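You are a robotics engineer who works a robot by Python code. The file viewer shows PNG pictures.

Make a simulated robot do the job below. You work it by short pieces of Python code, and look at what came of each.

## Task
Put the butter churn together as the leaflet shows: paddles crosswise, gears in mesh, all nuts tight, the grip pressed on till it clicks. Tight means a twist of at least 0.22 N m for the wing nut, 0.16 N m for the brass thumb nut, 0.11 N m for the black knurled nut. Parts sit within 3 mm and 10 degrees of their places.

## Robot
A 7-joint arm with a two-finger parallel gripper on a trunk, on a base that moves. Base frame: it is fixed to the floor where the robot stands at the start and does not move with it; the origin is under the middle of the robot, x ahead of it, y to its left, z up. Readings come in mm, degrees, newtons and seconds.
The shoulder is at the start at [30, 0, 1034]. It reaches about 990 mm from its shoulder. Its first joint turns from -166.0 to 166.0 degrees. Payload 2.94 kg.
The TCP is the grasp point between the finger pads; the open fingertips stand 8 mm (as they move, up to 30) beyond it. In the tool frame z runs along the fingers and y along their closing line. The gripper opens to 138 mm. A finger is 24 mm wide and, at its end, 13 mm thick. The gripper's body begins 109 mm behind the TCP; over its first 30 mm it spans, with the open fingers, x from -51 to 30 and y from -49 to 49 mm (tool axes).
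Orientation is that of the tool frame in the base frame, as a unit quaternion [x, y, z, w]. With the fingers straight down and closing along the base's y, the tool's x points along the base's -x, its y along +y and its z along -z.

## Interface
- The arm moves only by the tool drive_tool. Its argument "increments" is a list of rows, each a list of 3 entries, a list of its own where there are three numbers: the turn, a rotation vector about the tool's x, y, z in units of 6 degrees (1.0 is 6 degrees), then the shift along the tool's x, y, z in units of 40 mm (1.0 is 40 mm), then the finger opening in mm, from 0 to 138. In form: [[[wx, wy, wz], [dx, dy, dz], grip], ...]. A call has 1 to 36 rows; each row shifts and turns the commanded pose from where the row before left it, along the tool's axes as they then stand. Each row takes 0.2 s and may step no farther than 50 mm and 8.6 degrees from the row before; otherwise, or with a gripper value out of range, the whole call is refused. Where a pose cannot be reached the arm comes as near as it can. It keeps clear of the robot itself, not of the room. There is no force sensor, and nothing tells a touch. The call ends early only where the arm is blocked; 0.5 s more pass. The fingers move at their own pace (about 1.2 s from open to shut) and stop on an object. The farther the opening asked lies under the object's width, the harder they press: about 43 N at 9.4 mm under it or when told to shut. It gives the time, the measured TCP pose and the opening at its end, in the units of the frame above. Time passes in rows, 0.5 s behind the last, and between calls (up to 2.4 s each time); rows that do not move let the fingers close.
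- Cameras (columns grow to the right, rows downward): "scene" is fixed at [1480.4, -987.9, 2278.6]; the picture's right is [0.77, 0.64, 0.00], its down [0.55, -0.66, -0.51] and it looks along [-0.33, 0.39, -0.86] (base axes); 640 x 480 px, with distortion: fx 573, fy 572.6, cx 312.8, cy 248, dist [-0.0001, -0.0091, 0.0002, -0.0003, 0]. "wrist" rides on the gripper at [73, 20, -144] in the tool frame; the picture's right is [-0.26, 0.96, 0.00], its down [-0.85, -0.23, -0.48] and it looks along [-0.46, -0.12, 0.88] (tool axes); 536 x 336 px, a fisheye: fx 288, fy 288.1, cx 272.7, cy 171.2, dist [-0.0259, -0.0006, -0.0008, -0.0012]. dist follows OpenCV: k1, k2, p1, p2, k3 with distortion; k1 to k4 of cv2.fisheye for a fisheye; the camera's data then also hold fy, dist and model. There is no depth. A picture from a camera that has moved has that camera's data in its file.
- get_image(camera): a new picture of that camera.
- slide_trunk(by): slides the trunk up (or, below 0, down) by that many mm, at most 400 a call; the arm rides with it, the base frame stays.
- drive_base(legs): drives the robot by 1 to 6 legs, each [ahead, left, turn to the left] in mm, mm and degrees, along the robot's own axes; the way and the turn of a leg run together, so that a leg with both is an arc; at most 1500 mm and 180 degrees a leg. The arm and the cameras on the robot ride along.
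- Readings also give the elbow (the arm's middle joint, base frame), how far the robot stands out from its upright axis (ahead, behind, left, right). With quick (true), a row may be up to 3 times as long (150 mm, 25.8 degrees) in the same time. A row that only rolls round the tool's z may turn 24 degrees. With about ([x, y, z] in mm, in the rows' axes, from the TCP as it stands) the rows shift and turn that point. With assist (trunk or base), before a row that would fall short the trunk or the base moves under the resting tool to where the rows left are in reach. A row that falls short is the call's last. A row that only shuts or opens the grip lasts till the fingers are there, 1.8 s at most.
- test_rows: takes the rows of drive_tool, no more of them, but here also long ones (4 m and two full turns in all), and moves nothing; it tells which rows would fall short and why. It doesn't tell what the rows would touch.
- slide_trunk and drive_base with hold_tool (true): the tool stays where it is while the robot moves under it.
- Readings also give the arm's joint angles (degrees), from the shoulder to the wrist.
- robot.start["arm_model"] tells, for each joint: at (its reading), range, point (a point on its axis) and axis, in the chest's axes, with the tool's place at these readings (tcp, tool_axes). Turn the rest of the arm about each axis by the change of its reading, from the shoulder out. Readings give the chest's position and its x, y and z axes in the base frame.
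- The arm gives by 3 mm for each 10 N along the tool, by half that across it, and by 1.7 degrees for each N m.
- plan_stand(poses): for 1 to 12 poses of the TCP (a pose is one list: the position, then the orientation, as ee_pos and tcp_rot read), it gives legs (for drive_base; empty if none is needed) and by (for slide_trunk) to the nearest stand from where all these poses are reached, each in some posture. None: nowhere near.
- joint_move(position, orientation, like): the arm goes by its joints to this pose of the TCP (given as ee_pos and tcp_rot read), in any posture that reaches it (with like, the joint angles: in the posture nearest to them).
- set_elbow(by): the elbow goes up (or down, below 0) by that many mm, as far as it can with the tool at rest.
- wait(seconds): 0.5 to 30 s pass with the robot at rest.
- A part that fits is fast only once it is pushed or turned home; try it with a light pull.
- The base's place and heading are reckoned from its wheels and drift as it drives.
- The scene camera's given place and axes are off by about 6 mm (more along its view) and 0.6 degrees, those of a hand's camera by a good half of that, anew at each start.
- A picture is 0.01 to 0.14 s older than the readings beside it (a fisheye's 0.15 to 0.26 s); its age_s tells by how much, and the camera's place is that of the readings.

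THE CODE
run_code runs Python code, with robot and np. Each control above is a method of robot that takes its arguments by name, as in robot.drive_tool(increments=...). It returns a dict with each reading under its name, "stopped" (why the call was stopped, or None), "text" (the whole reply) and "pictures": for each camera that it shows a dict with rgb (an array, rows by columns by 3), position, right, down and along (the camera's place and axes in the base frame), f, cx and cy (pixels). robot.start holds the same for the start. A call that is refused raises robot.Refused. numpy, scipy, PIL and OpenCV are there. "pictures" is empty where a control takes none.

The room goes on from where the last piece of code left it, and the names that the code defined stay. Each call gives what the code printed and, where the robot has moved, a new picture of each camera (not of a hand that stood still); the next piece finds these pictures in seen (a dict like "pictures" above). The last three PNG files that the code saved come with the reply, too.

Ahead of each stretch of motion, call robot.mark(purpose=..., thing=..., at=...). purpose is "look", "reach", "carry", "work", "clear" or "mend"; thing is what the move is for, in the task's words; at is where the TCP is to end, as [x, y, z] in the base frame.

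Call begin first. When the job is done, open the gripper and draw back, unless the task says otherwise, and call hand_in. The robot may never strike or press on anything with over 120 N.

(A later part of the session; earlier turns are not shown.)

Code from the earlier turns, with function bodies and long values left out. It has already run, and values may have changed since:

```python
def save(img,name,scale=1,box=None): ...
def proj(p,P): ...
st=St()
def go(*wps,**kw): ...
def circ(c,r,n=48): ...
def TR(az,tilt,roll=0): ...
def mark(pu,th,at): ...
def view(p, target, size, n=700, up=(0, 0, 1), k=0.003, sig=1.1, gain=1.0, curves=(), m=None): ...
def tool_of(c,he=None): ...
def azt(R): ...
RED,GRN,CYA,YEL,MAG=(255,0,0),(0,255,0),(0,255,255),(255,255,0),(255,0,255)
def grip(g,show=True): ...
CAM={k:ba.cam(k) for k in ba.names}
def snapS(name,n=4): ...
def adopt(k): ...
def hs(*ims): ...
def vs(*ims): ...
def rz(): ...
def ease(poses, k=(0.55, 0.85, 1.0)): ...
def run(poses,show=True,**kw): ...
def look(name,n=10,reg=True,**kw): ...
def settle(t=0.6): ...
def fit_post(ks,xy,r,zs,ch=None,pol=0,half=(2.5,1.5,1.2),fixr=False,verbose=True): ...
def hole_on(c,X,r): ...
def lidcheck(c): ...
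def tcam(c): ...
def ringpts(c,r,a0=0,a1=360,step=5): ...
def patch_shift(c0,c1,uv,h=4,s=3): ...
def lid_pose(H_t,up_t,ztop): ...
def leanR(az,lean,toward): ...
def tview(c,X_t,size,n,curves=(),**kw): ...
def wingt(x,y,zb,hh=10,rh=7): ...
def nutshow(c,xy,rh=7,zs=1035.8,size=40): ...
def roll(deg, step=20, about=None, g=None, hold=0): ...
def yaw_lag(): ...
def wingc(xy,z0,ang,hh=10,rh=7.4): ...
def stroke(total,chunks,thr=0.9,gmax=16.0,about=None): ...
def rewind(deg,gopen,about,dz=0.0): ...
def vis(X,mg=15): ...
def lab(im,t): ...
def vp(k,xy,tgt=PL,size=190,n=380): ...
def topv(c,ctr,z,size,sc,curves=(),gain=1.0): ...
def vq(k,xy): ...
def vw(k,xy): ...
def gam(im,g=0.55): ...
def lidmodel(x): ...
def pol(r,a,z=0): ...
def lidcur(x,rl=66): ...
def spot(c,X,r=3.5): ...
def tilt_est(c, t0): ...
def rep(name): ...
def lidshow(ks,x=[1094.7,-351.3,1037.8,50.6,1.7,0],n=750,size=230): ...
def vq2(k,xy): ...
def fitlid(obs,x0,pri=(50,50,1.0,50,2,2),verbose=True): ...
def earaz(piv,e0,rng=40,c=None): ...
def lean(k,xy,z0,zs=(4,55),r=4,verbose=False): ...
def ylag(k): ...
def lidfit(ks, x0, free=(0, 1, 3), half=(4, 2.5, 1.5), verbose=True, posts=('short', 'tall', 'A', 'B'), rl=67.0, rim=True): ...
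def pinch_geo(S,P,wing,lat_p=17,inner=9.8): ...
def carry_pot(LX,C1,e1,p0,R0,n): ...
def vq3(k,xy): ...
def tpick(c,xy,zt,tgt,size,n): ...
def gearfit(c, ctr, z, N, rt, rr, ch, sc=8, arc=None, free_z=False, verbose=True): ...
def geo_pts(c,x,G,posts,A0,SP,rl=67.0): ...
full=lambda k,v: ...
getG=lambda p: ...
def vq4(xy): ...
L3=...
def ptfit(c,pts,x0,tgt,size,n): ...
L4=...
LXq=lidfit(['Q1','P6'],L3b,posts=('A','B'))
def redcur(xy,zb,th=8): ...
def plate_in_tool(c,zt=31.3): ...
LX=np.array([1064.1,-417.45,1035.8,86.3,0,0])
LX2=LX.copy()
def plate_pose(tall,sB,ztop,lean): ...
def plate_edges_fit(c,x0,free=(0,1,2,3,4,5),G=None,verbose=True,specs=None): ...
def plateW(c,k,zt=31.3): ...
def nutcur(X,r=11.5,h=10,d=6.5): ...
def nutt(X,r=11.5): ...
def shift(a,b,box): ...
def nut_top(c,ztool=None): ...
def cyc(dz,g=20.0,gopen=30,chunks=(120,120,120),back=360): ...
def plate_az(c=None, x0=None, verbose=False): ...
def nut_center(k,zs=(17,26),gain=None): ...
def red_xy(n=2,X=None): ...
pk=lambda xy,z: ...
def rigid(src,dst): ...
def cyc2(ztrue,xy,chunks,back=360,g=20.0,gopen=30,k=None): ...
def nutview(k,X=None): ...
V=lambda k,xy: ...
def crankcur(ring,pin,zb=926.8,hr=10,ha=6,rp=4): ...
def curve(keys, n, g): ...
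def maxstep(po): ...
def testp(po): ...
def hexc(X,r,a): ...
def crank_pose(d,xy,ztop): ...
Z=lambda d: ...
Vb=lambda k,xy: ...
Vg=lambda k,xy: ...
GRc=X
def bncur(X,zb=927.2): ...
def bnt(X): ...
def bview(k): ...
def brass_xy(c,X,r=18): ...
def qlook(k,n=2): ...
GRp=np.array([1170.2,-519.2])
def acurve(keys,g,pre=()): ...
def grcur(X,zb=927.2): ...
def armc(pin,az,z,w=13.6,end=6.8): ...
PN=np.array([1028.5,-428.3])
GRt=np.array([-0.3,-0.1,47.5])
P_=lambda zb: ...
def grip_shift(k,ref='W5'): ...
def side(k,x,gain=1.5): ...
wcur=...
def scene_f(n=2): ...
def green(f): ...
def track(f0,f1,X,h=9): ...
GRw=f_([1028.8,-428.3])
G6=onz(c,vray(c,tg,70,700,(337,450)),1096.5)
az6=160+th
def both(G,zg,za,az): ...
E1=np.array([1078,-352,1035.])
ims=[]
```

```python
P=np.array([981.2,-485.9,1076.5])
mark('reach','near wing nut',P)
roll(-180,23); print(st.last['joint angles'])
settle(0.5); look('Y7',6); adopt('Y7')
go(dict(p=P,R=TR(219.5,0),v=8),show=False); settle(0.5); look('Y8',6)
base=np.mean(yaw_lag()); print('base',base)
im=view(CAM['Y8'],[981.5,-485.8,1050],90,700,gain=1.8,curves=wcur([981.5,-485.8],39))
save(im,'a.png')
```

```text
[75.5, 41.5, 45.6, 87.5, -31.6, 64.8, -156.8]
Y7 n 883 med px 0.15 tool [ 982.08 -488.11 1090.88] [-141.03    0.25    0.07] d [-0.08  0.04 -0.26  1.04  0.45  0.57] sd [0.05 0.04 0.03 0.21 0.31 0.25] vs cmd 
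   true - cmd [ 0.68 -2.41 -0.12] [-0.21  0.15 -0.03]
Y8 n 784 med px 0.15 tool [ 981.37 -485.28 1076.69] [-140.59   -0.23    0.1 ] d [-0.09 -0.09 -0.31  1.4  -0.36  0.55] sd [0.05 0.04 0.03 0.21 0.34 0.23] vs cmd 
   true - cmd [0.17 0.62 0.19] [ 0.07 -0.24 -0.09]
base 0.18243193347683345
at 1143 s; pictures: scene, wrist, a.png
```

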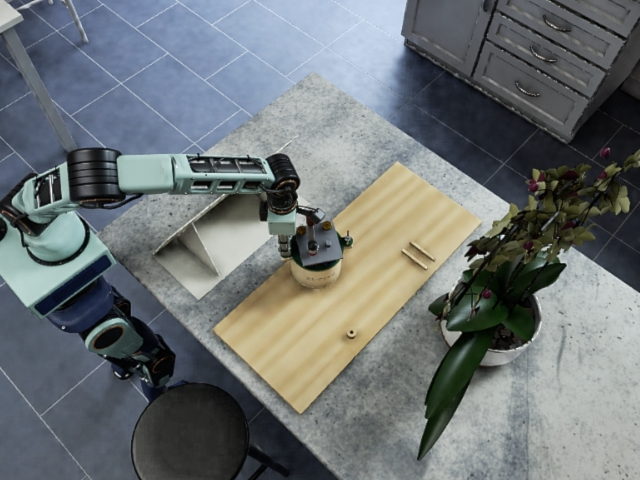

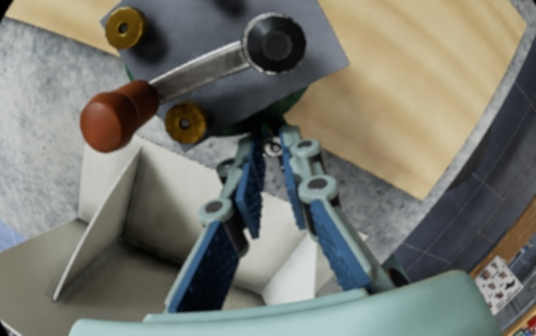

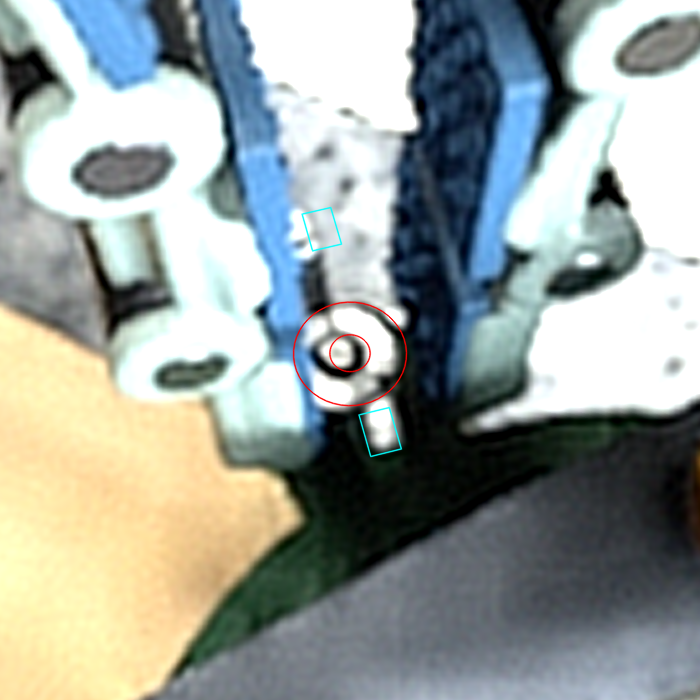

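```python
mark('work','near wing nut',st.p)
grip(0,show=False); print('gap',st.gap, 'lag',np.mean(yaw_lag()))
f0=scene_f(2); t2=0; lg=0
for k in range(20):
    d=24 if lg<0.5 else 8
    roll(d,8); t2+=d
    lg=np.mean([np.mean(yaw_lag()) for _ in range(2)])-0.15; mv=track(f0,scene_f(),E1)
    print(t2,'lag',round(lg,2),'far ear',np.round(mv,1),'gap',st.gap,'j7',st.last['joint angles'][6])
    if lg>0.72 or np.linalg.norm(mv)>2.5 or t2>=336 or st.gap>6 or st.gap<2.5: break
```

```text
gap 4.0 lag 0.1906828898050621
24 lag 0.48 far ear [ 0.2 -0.5] gap 4.0 j7 -135.3
48 lag 0.66 far ear [0.3 0. ] gap 4.0 j7 -114.7
56 lag 0.67 far ear [-0.2  0.1] gap 4.0 j7 -107.6
64 lag 0.71 far ear [0.9 0.2] gap 4.0 j7 -100.5
72 lag 0.69 far ear [ 0.9 -0.2] gap 4.0 j7 -93.5
80 lag 1.0 far ear [ 2.8 -0.7] gap 4.5 j7 -86.6
at 1148 s; pictures: scene, wrist
```

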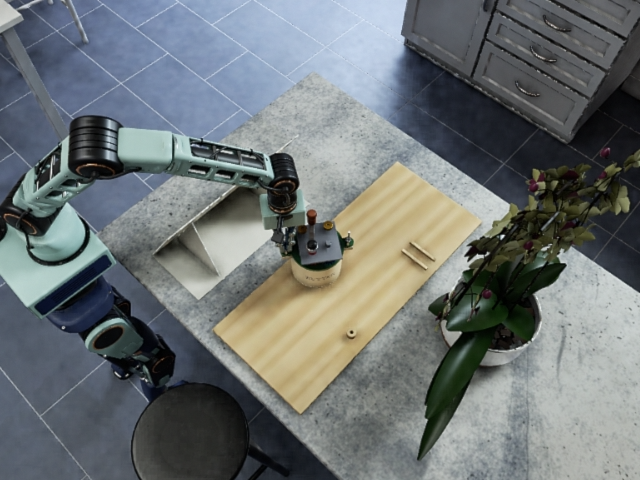

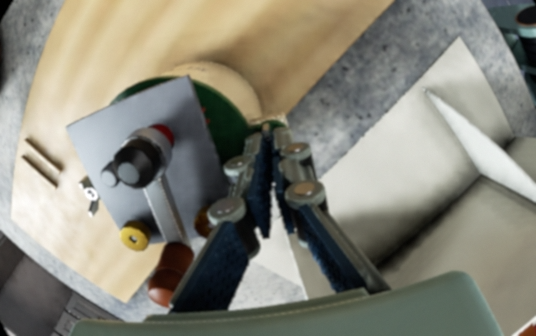

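```python
settle(0.6); look('Y9',8); l1=np.mean([np.mean(yaw_lag()) for _ in range(4)])
mark('clear','near wing nut',st.p)
grip(14,show=False); settle(0.6); look('Y10',8); l2=np.mean([np.mean(yaw_lag()) for _ in range(4)])
a1=azt(tool_of(CAM['Y9'])[1])[0]; a2=azt(tool_of(CAM['Y10'])[1])[0]
print('spring-back',a1-a2,'deg ->',(a1-a2)/1.7,'Nm; by lag',(l1-l2)/1.7)
ims=[lab(view(CAM[k],[981.5,-485.8,1050],90,700,gain=1.8),k) for k in ('Y9','Y10')]
save(hs(*ims),'a.png')
```

```text
Y9 n 366 med px 0.23 tool [ 978.21 -482.21 1076.13] [140.4    0.05   0.21] d [ 0.04  0.08 -0.23 -0.84  0.82 -0.06] sd [0.02 0.04 0.02 0.24 0.13 0.17] vs cmd 
   true - cmd [-2.99  3.69 -0.37] [-0.13  0.18  0.9 ]
Y10 n 409 med px 0.23 tool [ 980.51 -483.15 1077.25] [139.39   0.08   0.23] d [ 0.   -0.02 -0.27 -0.47 -0.09  0.01] sd [0.02 0.03 0.02 0.24 0.12 0.16] vs cmd 
   true - cmd [-0.69  2.75  0.75] [-0.12  0.21 -0.12]
spring-back 1.0100000000000193 deg -> 0.594117647058835 Nm; by lag 0.5741233780279554
at 1150 s; pictures: scene, wrist, a.png
```

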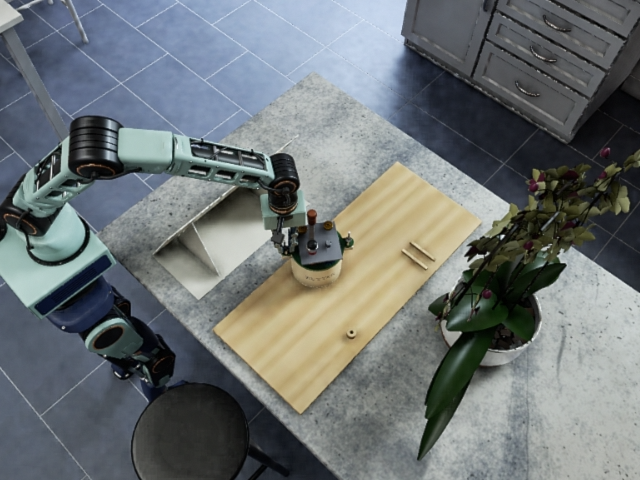

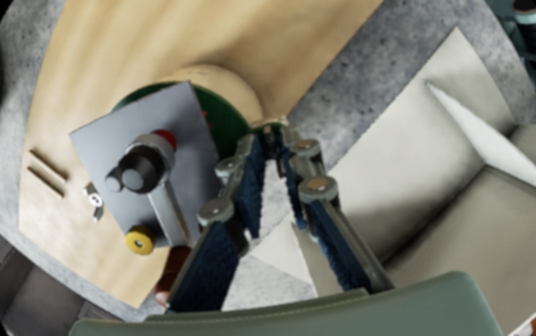

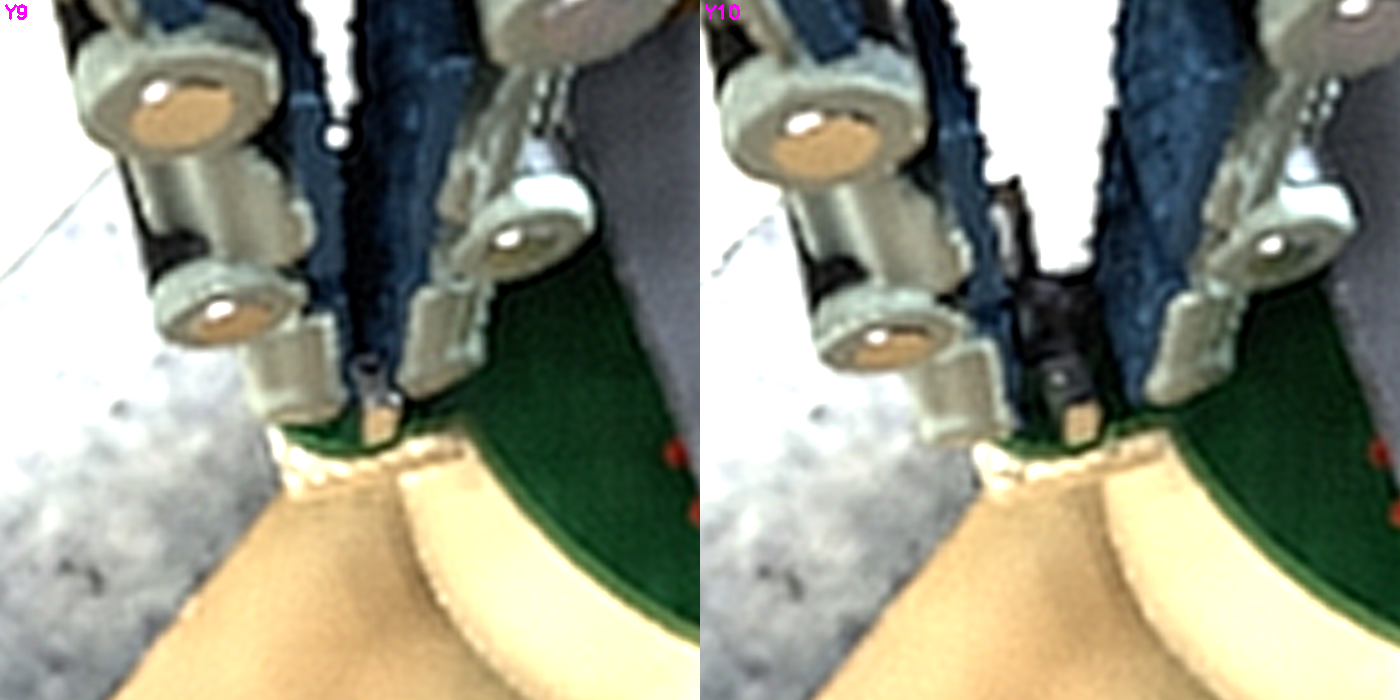

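```python
def vis(c,X):
    uv=proj(c,np.array(X,float))[0]; h,w=c['rgb'].shape[:2]
    return 5<uv[0]<w-5 and 5<uv[1]<h-5 and (np.array(X)-c['position'])@c['along']>0
out=[]
for k,c in CAM.items():
    if c.get('model')!='fisheye': continue
    for nm,X in (('orig',[1142.6,-366.6,1033]),('mid',[1070,-420,1033])):
        d=np.array(X)-c['position']; el=np.degrees(np.arctan2(-d[2],np.hypot(*d[:2])))
        if el<48 and vis(c,X): out.append((k,nm,int(el),int(np.linalg.norm(d))))
print(out)
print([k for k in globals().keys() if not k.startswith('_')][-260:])
```

```text
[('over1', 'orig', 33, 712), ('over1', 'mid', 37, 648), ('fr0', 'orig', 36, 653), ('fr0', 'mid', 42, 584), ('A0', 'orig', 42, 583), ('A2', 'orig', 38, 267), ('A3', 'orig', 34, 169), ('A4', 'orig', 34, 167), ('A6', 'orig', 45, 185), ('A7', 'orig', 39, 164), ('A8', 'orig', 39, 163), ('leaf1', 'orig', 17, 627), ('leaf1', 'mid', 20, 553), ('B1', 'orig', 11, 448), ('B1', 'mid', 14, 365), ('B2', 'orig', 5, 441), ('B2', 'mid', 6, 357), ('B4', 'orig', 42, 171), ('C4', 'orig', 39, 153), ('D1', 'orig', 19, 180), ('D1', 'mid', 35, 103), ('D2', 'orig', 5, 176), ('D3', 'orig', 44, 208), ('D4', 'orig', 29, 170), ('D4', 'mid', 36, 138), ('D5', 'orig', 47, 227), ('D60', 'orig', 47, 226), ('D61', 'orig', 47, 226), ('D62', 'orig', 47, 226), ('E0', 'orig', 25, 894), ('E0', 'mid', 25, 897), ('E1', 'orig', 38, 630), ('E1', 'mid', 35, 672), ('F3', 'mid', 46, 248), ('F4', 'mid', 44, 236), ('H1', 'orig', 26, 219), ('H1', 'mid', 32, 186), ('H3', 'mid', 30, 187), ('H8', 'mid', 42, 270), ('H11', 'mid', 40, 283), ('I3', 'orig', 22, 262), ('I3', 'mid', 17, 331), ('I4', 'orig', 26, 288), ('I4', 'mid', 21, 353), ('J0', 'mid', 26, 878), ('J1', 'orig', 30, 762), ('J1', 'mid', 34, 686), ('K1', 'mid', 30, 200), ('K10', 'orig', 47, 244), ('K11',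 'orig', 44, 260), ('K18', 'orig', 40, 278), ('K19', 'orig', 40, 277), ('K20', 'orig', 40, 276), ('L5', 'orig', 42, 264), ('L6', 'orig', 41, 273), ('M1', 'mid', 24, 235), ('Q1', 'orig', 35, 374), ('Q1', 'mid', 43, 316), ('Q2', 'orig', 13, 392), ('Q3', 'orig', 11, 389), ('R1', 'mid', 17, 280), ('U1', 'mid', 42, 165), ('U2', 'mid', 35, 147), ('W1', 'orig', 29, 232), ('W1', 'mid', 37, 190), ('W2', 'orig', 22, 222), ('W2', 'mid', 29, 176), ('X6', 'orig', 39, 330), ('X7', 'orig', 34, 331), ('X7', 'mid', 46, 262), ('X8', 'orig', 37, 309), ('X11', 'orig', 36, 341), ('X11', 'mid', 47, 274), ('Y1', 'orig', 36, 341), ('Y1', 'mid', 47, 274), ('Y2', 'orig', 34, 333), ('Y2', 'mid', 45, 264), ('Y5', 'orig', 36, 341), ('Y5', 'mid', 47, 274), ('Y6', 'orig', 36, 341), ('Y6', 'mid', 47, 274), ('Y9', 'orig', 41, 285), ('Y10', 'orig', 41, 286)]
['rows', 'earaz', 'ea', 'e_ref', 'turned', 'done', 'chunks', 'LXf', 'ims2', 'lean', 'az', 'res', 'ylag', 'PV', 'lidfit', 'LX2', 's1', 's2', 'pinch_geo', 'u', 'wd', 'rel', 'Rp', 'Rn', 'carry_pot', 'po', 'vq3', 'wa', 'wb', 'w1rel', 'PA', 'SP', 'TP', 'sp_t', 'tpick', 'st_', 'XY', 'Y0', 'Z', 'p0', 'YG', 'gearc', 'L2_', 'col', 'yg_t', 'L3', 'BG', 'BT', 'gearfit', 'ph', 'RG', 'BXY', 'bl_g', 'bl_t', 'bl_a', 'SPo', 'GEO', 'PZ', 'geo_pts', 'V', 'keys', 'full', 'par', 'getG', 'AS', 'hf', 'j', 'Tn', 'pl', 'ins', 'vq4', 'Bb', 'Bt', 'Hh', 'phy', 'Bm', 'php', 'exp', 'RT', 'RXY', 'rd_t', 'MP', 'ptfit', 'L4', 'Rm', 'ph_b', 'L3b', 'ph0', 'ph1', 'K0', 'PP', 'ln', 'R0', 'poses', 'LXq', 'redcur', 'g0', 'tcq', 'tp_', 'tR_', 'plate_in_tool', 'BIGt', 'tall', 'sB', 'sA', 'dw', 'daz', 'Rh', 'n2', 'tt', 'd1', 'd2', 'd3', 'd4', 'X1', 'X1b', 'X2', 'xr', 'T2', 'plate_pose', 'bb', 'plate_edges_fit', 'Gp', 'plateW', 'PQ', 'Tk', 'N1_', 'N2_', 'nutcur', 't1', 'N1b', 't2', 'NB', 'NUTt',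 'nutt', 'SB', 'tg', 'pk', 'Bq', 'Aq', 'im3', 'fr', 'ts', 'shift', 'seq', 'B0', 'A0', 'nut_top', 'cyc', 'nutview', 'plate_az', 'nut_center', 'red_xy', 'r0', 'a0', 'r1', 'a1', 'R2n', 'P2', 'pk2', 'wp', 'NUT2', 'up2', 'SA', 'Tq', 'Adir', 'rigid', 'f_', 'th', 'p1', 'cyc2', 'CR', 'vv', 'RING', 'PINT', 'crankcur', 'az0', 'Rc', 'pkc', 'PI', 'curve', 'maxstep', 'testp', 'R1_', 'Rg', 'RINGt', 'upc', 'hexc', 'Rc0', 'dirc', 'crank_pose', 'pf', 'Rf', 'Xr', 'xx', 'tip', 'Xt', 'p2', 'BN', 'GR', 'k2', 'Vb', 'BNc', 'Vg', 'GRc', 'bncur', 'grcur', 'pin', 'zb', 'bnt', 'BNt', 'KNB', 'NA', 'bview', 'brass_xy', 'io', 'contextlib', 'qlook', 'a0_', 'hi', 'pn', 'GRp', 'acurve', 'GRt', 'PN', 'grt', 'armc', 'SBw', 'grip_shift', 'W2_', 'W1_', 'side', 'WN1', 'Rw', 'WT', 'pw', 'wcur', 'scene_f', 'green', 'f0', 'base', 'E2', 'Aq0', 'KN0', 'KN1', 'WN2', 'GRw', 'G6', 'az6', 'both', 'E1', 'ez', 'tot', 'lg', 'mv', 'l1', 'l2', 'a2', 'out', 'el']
at 1150 s; pictures: none, as the robot has not moved
```

```python
ims=[]
for k,X in (('D2',[1142.6,-366.6,1020]),('H1',[1142.6,-366.6,1030]),('I3',[1142.6,-366.6,1030]),('M1',[1075,-410,1030]),('R1',[1065,-425,1030]),('W2',[1065,-425,1030])):
    ims.append(lab(view(CAM[k],X,200,760,gain=1.3,m=440),k))
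save(vs(hs(*ims[:2]),hs(*ims[2:4]),hs(*ims[4:])),'a.png')
print(LX,LX2,L3,L4,LXq)
```

```text
[1064.1  -417.45 1035.8    86.3     0.      0.  ] [1062.8 -419.1 1035.8   86.5    0.     0. ] [1064.12 -415.49 1036.     86.31    0.      0.  ] [1064.33 -415.37 1035.8    86.21    0.      0.  ] [1064.02 -417.45 1036.     86.2     0.      0.  ]
at 1150 s; pictures: a.png
```

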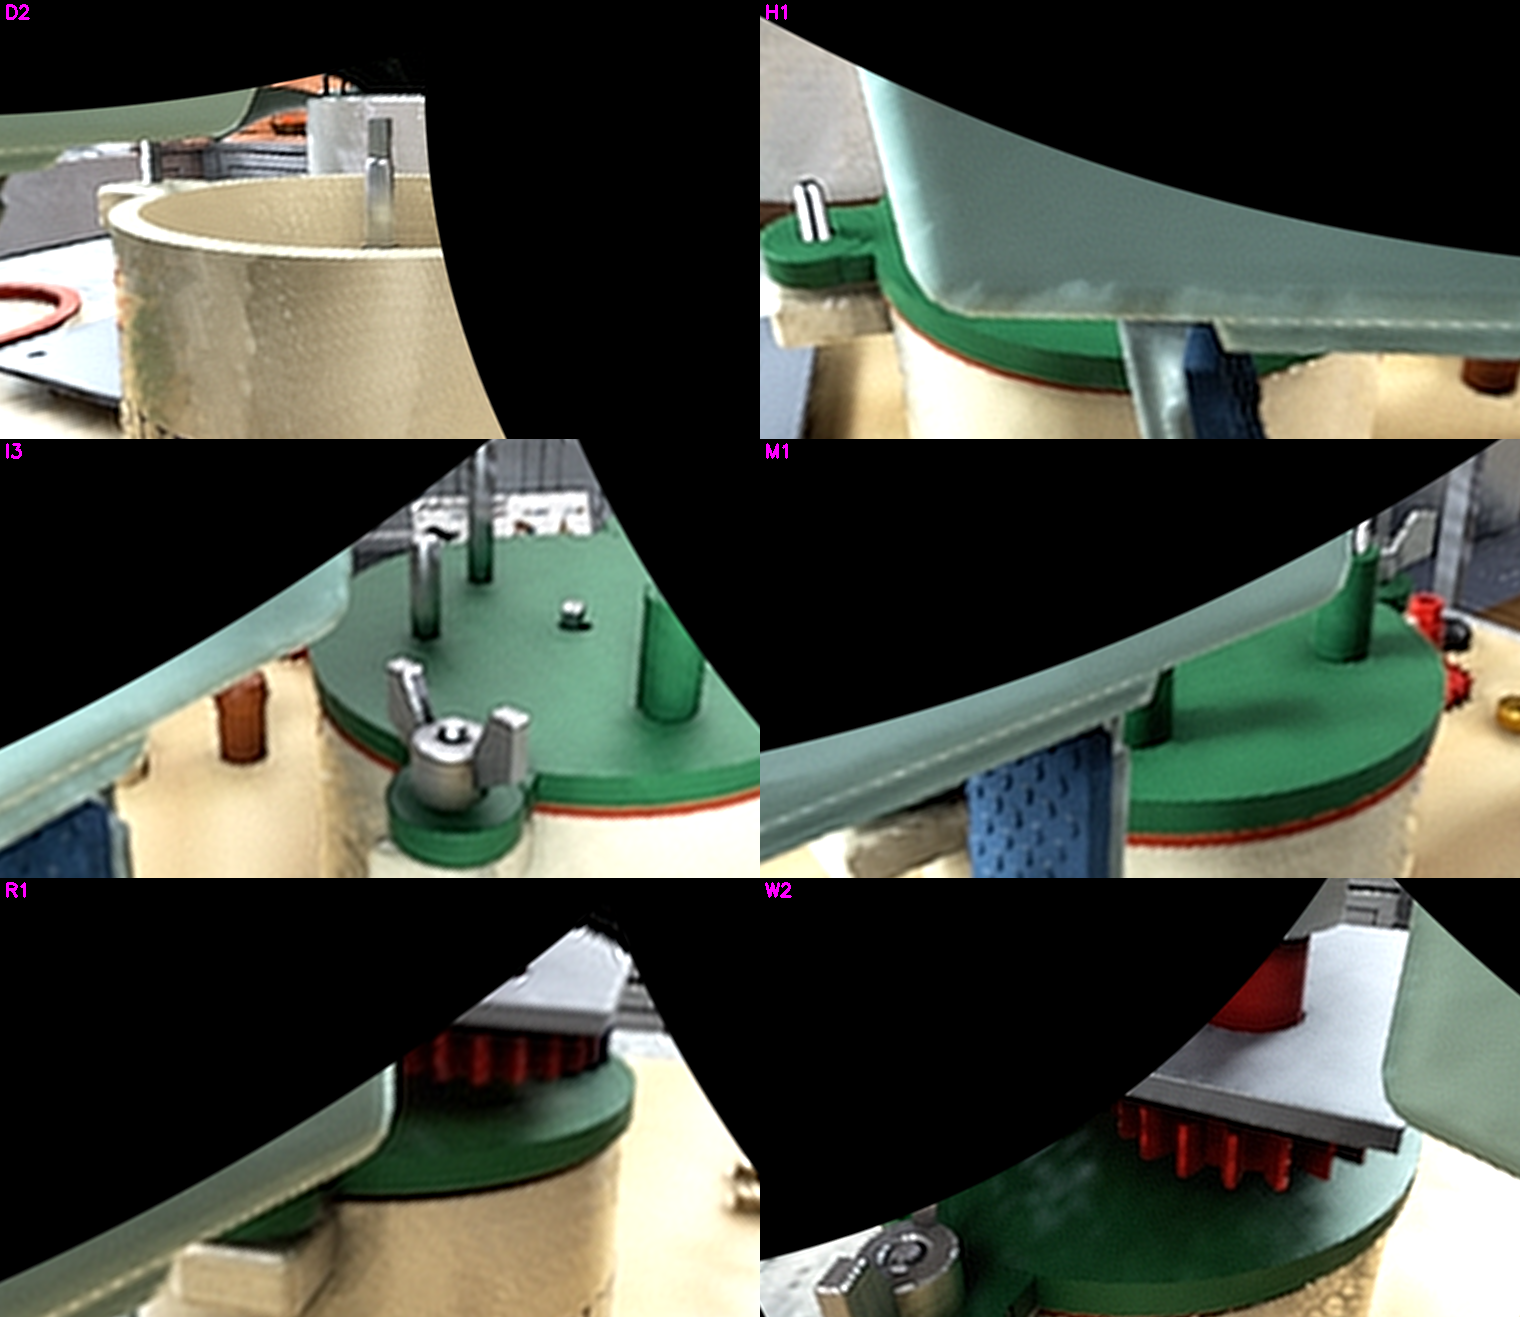

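```python
def ray_pt(c,ctr,size,n,m,px,z):
    t=np.array(ctr,float); zz=t-c['position']; D=np.linalg.norm(zz); zz/=D; x=np.cross(zz,[0,0,1]); x/=np.linalg.norm(x); y=np.cross(zz,x)
    P=t+x*(px[0]-n/2)*size/n+y*(px[1]-m/2)*size/n; d=P-c['position']; return c['position']+d*(z-c['position'][2])/d[2]
pI3=ray_pt(CAM['I3'],[1142.6,-366.6,1030],200,760,440,(450,738-440),1048); print(pI3)
pW2=ray_pt(CAM['W2'],[1065,-425,1030],200,760,440,(908-760,1252-880),1048); print(pW2)
pH1=ray_pt(CAM['H1'],[1142.6,-366.6,1030],200,760,440,(815-760,235),1036); print(pH1)
ims=[]
for k,X in (('H1',pH1+[0,0,8]),('I3',pI3),('I4',pI3),('W1',pW2),('W2',pW2),('Y10',[1078,-354,1048]),('Y9',[1078,-354,1048]),('X1',[1074.5,-353,1048])):
    ims.append(lab(view(CAM[k],X,50,400,gain=1.2),k))
save(vs(hs(*ims[:4]),hs(*ims[4:])),'a.png')
```

```text
[1147.2  -286.72 1048.  ]
[1054.04 -507.82 1048.  ]
[1145.11 -286.46 1036.  ]
at 1150 s; pictures: a.png
```

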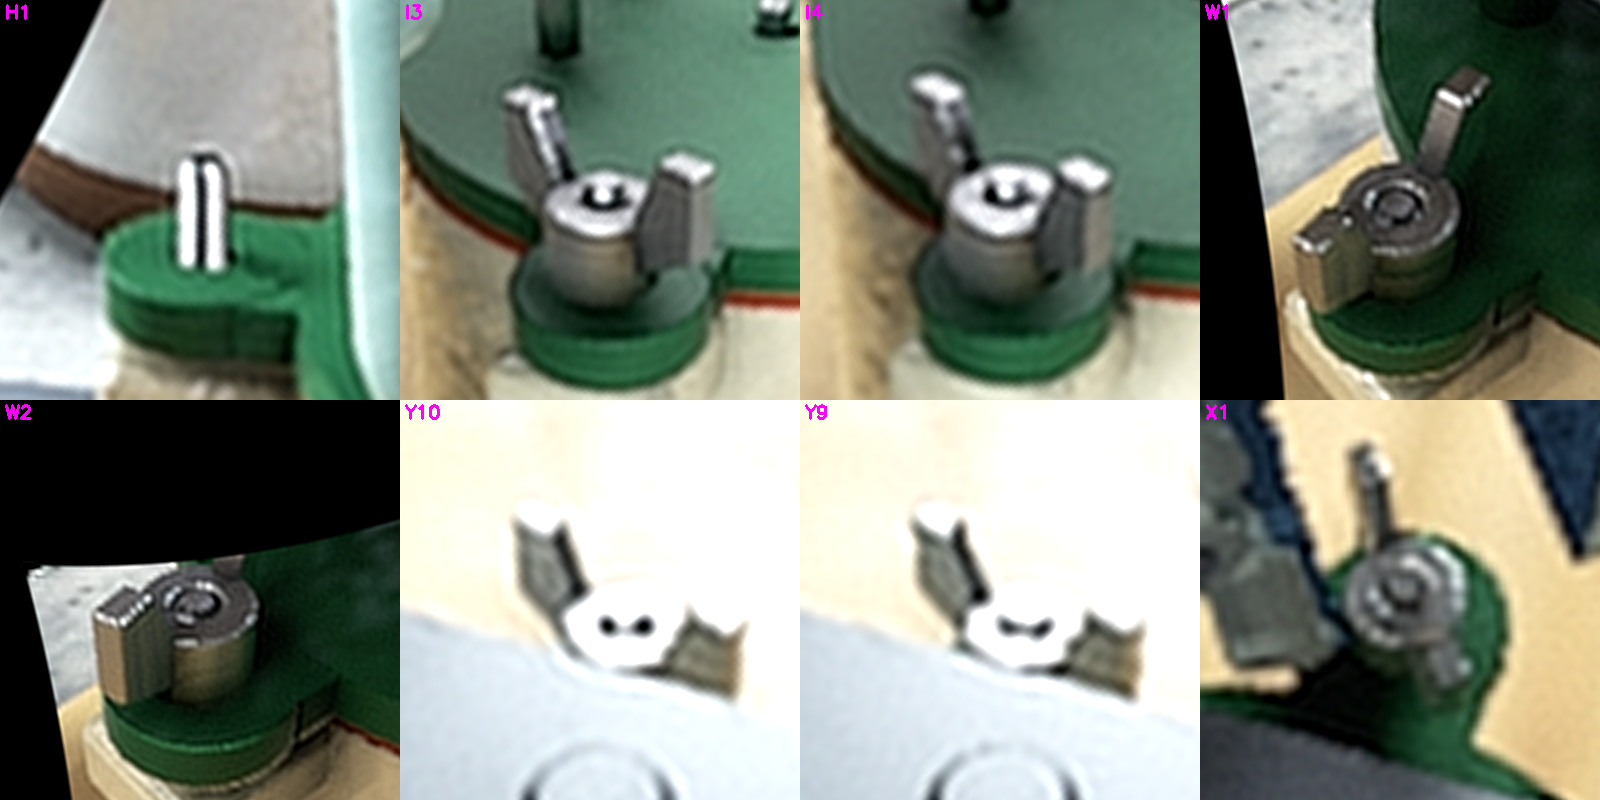

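```python
names=[k for k,c in CAM.items() if c.get('model')!='fisheye']; print(names)
print(CAM['Y10'].keys())
sel=['S10','S12','S13','S14','S15','S16','S17','S18','S19','S20','S21','S22','S23','S24','S25','S26','S27','S28','S29','S30','S31','S32','SY3']
snapS('SY10'); sel.append('SY10')
ims=[lab(topv(CAM[k],[1085,-410],1054,290,1.1,gain=1.2),k) for k in sel]
save(vs(*[hs(*ims[i:i+6]) for i in range(0,24,6)]),'a.png')
```

```text
['S', 'S5', 'S8', 'S9', 'S10', 'S11', 'S12', 'S13', 'S14', 'S15', 'S16', 'S17', 'S18', 'S19', 'S20', 'S21', 'S22', 'S23', 'S24', 'S25', 'S26', 'S27', 'S28', 'S29', 'S30', 'S31', 'S32', 'SY3']
dict_keys(['position', 'right', 'down', 'along', 'f', 'cx', 'cy', 'fy', 'dist', 'model', 'age_s', 'rgb', 'f32', 'tcp', 'tR', 'sd', 'J', 'gap', 'tp', 'tRw', ('sh', 0.003, 1.1)])
at 1150 s; pictures: a.png
```

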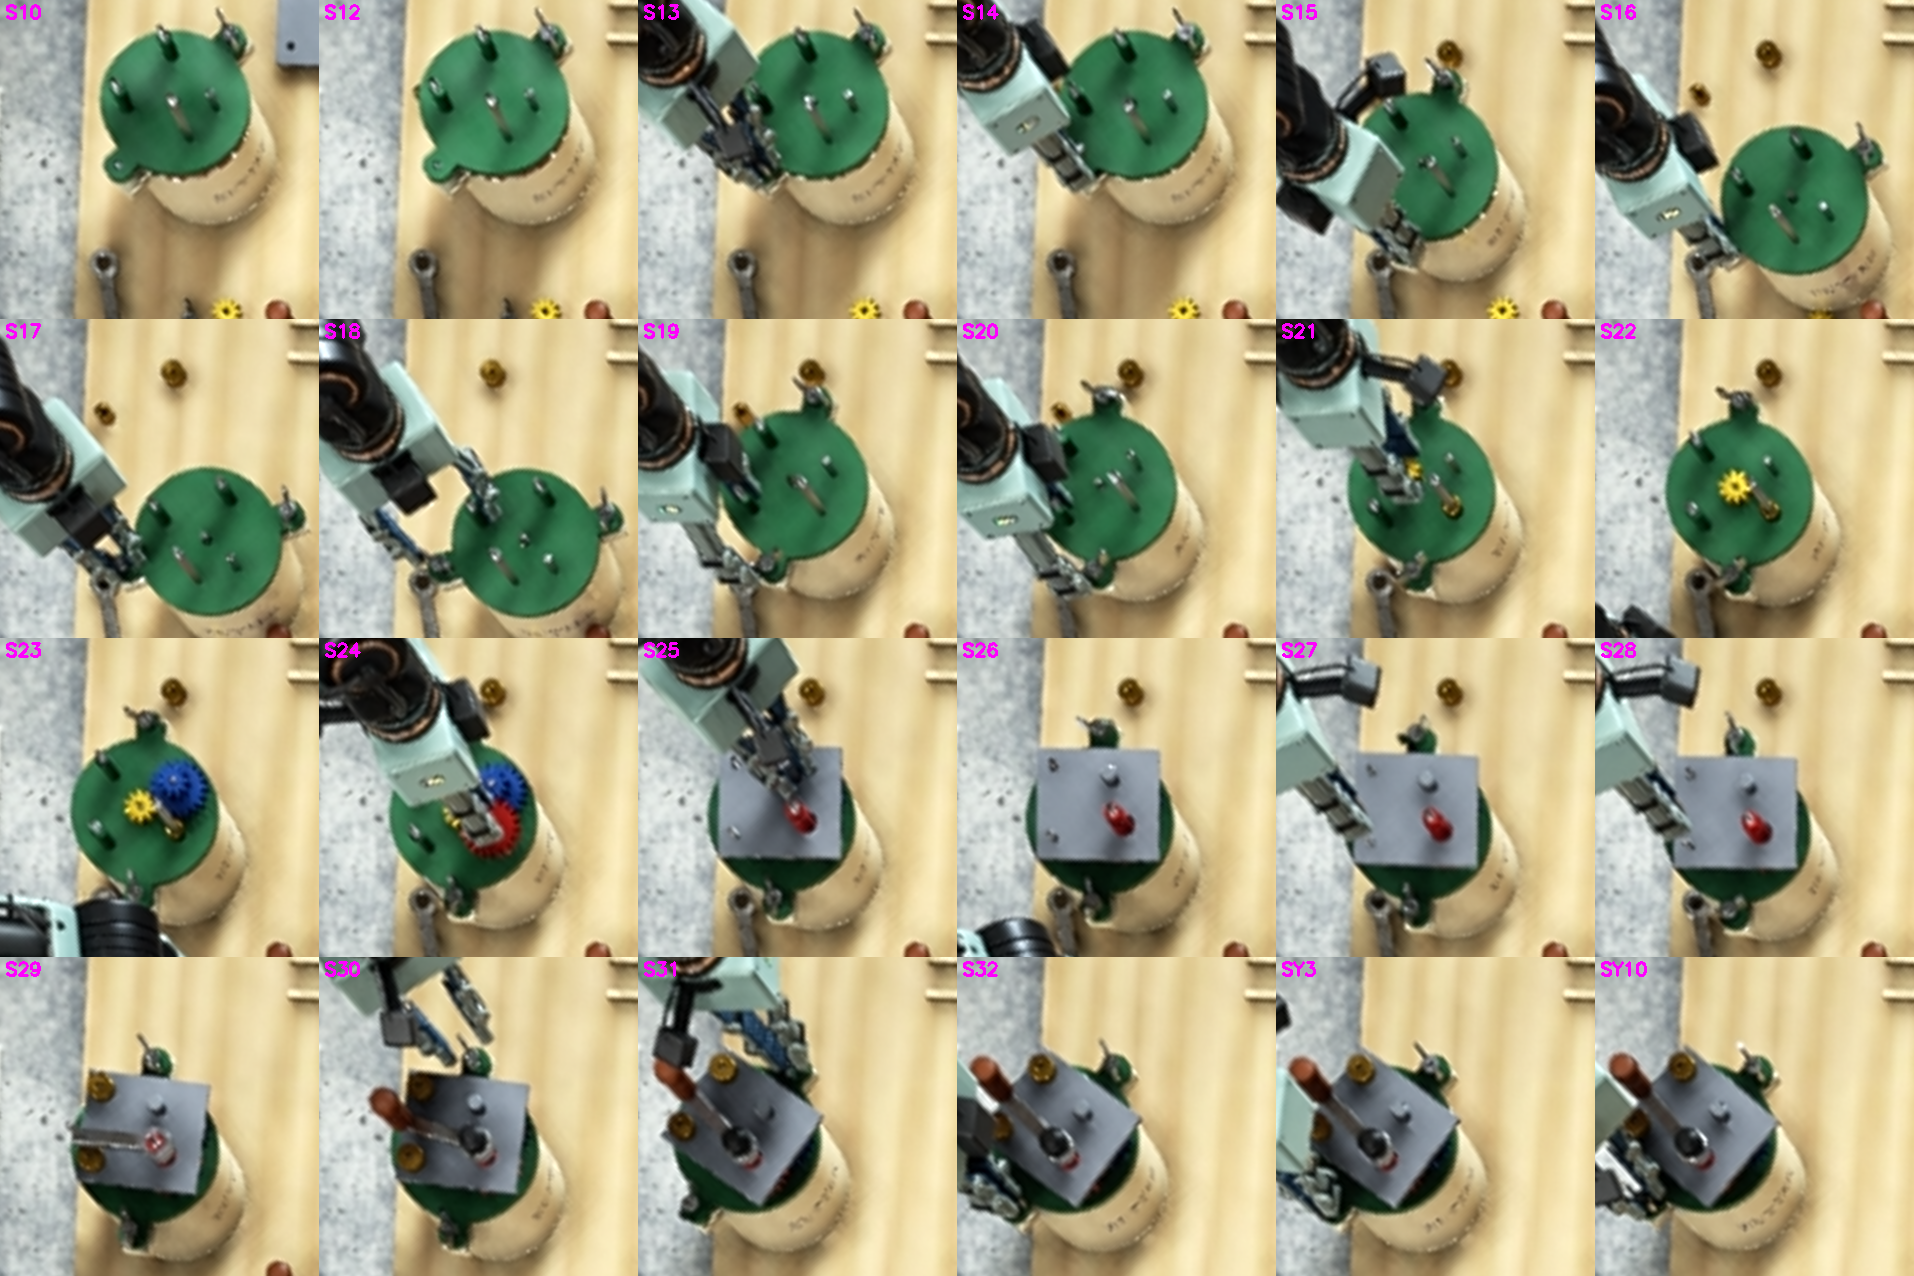

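```python
ims=[]
for k in ('X6','X7','X8','Y1','Y5','Y9'):
    ims.append(lab(view(CAM[k],[997,-405,1108],75,520,gain=1.5),k))
save(vs(hs(*ims[:3]),hs(*ims[3:])),'a.png')
print(GRw,G6,az6,PN,GRt)
```

```text
[ 999.05 -401.8 ] [ 997.04 -407.19 1096.5 ] 131.38188877892077 [1028.5 -428.3] [-0.3 -0.1 47.5]
at 1150 s; pictures: a.png
```

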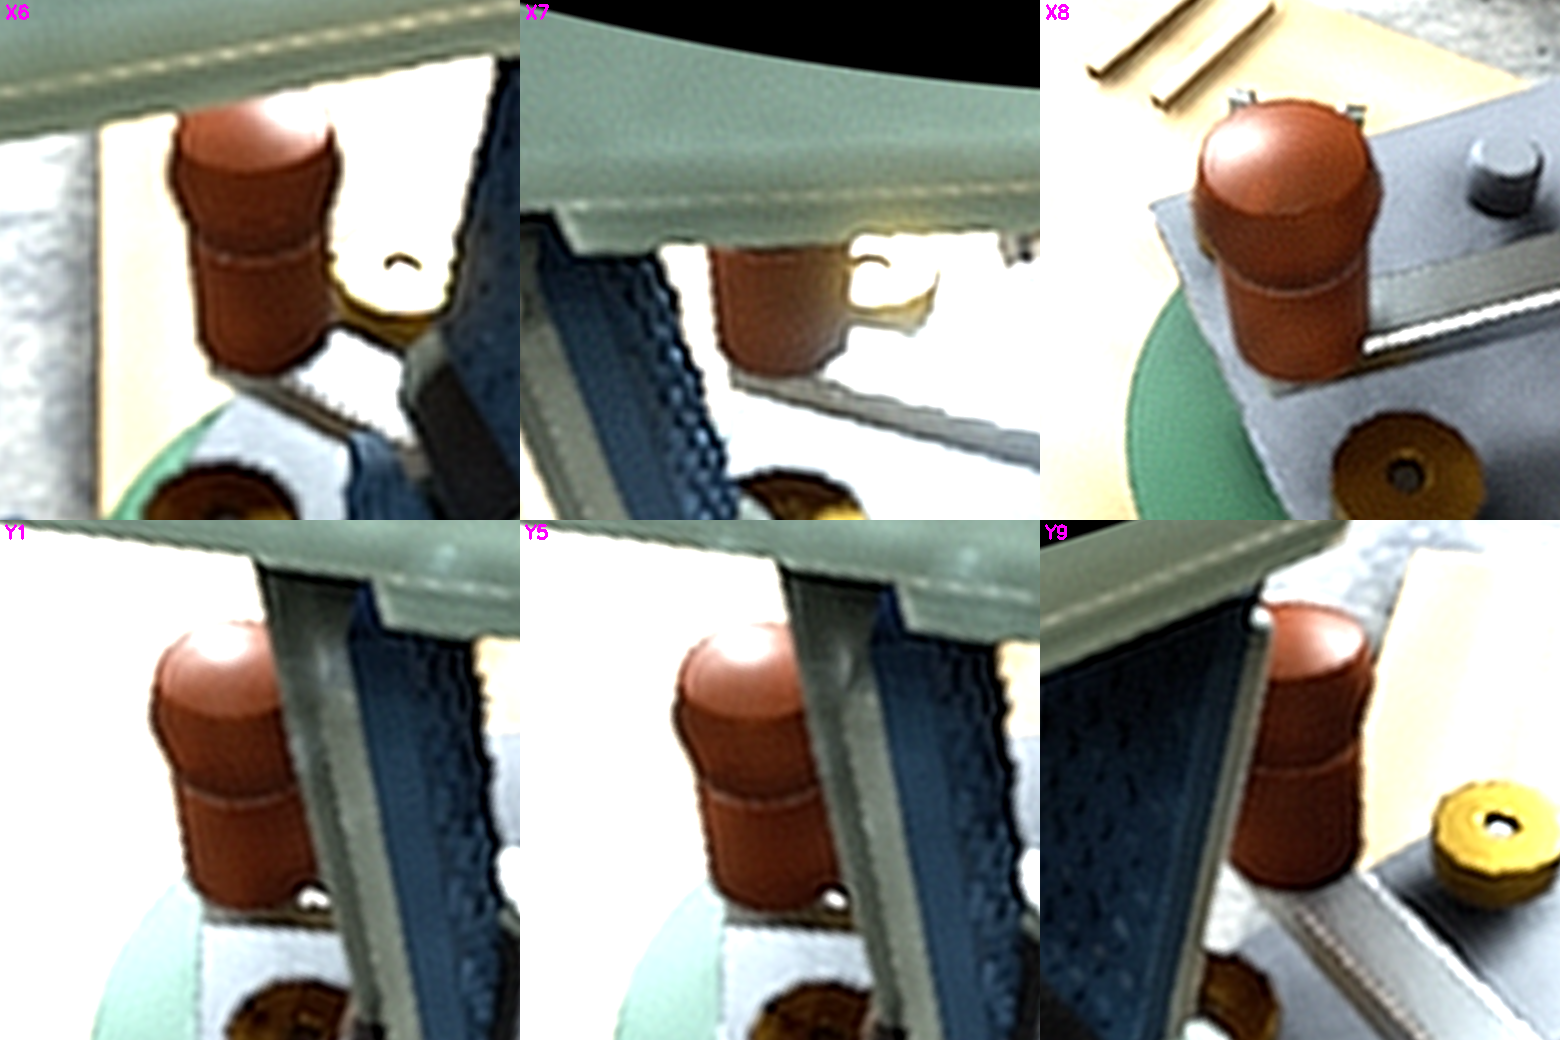

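```python
adopt('Y10'); p0=st.p.copy(); az0_=azt(st.R)[0]
G=np.array([995.5,-405.0])
keys=[(0,list(p0),az0_,0,0),(0.3,[p0[0]+0.3,p0[1]+1,1122],az0_,0,0),(0.6,[984,-466,1166],136,0,0),(0.85,[992.5,-420,1177],131,0,0),(1,[G[0],G[1],1172],130,0,0)]
po=acurve(keys,14)
po=[(p,R,14+ (38-14)*np.clip((p[2]-1125)/45,0,1) if i<len(po)*0.7 else 38) for i,(p,R,g) in enumerate(po)]
for p,R,g in po: print(np.round(p,1),round(azt(R)[0]),round(g))
print(testp(po))
```

```text
[ 980.7 -482.4 1114.6] 139 14
[ 982.5 -473.8 1154.9] 138 30
[ 989.  -438.7 1174.7] 133 38
[ 992.6 -420.2 1173.2] 131 38
[ 994.5 -410.1 1172.4] 130 38
[ 995.5 -405.  1172. ] 130 38
every row is in reach
True
at 1150 s; pictures: scene, wrist
```

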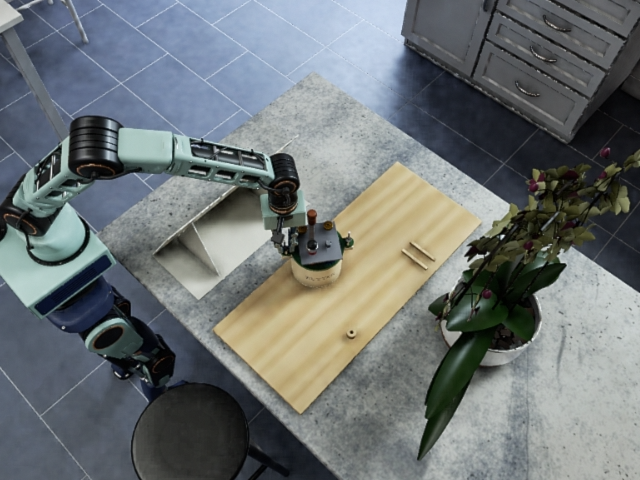

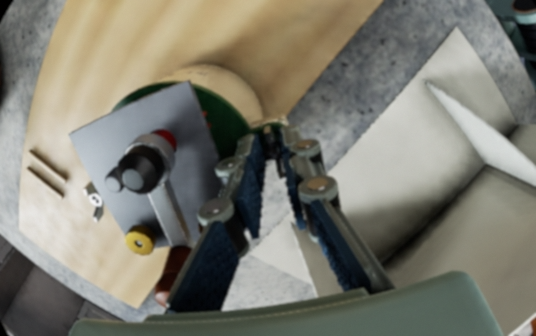

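```python
keys=[(0,list(p0),az0_,0,0),(0.28,[p0[0]+0.3,p0[1]+0.5,1122],az0_,0,0),(0.56,[983,-472,1168],137,0,0),(0.82,[991,-428,1180],132,0,0),(1,[G[0],G[1],1172],130,0,0)]
po=ease(curve(keys,10,14))
po=[(p,R,14+(38-14)*np.clip((p[2]-1120)/45,0,1)) for p,R,g in po]
print([ (tuple(np.round(p)),round(g)) for p,R,g in po], maxstep(po))
mark('reach','brown grip',po[-1][0])
run(po); settle(0.6); look('Z1',8); c=CAM['Z1']
gc=lambda X:[(circ([*X[:2],1096.5],9.7),CYA),(circ([*X[:2],1125.5],12.8),GRN)]
save(hs(view(c,[*G,1115],90,700,gain=1.2,curves=gc(G)),topv(c,[1030,-420],1056,240,2.92,gain=1.3)),'a.png')
```

```text
[((np.float64(981.0), np.float64(-483.0), np.float64(1093.0)), 14), ((np.float64(981.0), np.float64(-483.0), np.float64(1109.0)), 14), ((np.float64(981.0), np.float64(-483.0), np.float64(1125.0)), 17), ((np.float64(981.0), np.float64(-480.0), np.float64(1144.0)), 27), ((np.float64(982.0), np.float64(-476.0), np.float64(1162.0)), 36), ((np.float64(984.0), np.float64(-468.0), np.float64(1171.0)), 38), ((np.float64(987.0), np.float64(-451.0), np.float64(1177.0)), 38), ((np.float64(990.0), np.float64(-431.0), np.float64(1180.0)), 38), ((np.float64(993.0), np.float64(-417.0), np.float64(1178.0)), 38), ((np.float64(994.0), np.float64(-410.0), np.float64(1175.0)), 38), ((np.float64(995.0), np.float64(-407.0), np.float64(1173.0)), 38), ((np.float64(996.0), np.float64(-405.0), np.float64(1172.0)), 38)] (np.float64(20.1), np.float64(2.07))
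t 1153.1 pos [ 995.3 -407.3 1172.5] err [-0.2 -2.3  0.5] rot err [ 0.11 -0.3   0.62] gap 37.9 J [54.3, 42.1, 26.1, 62.4, -17.5, 78.8, -75.6] stop None
Z1 n 1668 med px 0.16 tool [ 994.7  -407.16 1173.22] [130.42  -0.01  -0.14] d [-0.04  0.12 -0.25  0.29  0.18  1.1 ] sd [0.02 0.02 0.01 0.18 0.12 0.14] vs cmd 
   true - cmd [-0.8  -2.16  1.22] [ 0.08 -0.12  0.42]
at 1154 s; pictures: scene, wrist, a.png
```

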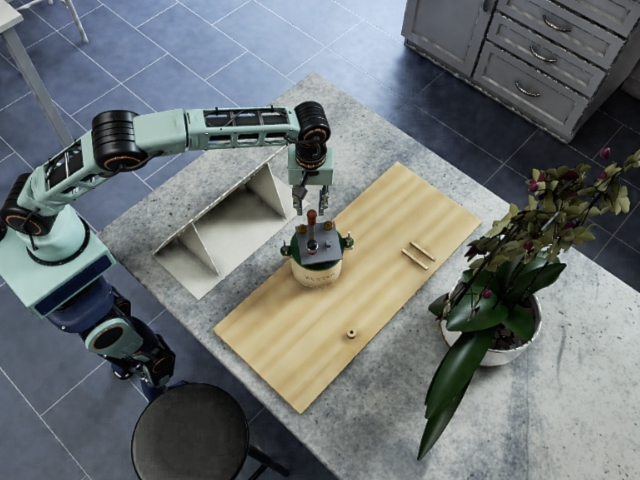

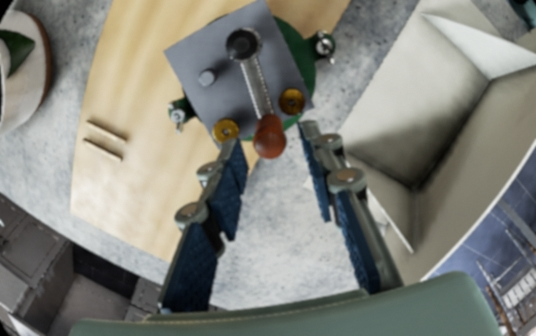

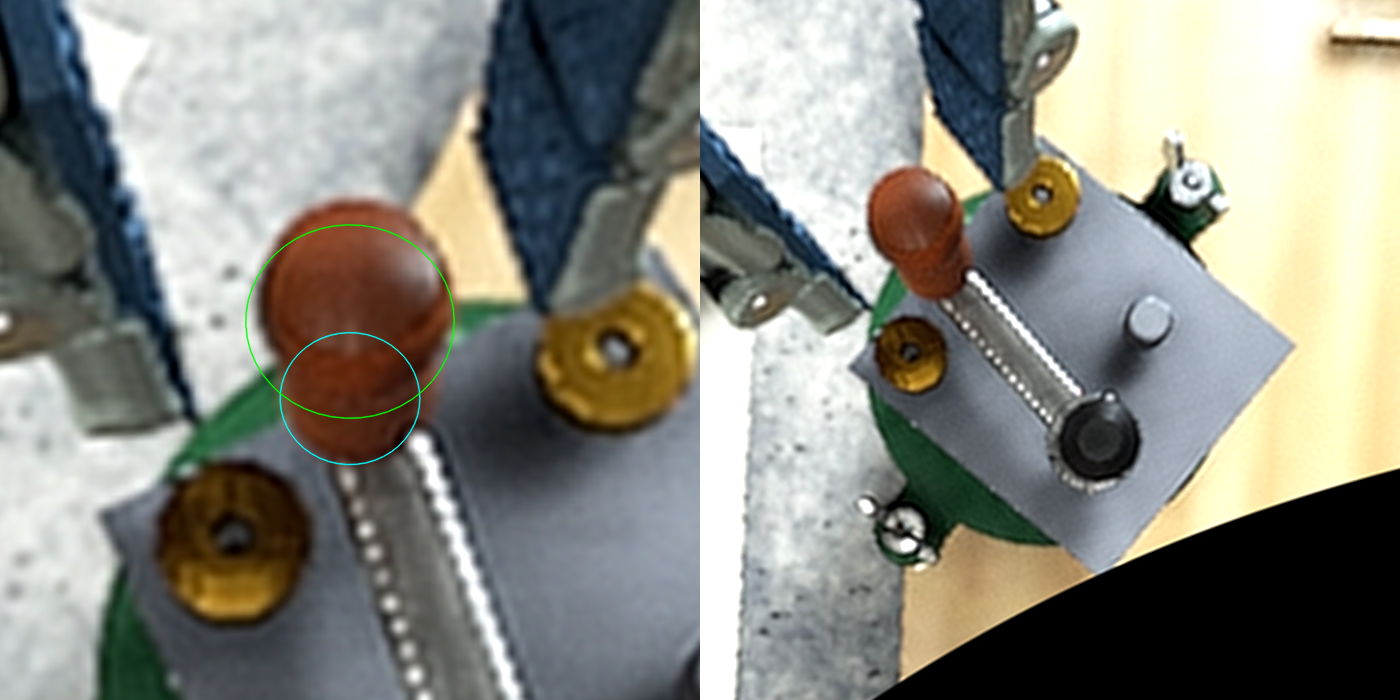

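```python
def gprof(X,zb,prof=((9.7,0),(10,18),(12.3,29),(6,36))): return [(circ([*X[:2],zb+h],r),col) for (r,h),col in zip(prof,(CYA,YEL,GRN,CYA))]
ims=[lab(view(CAM['W2'],[*GRc[:2],945],60,400,gain=1.3,curves=gprof(GRc,927.2)),'W2'),lab(view(CAM['W1'],[*GRc[:2],945],60,400,gain=1.3,curves=gprof(GRc,927.2)),'W1')]
for k in ('X6','X8','Y3','Y4','Y8'):
    ims.append(lab(view(CAM[k],[997,-405,1115],60,400,gain=1.3,curves=gprof([997,-405],1096.5)),k))
ims.append(lab(view(CAM['Z1'],[*G,1115],60,400,gain=1.3,curves=gprof(G,1096.5)),'Z1'))
save(vs(hs(*ims[:4]),hs(*ims[4:])),'a.png'); print(GRc,GRp)
```

```text
[1170.22 -519.18  955.64] [1170.2 -519.2]
at 1154 s; pictures: a.png
```

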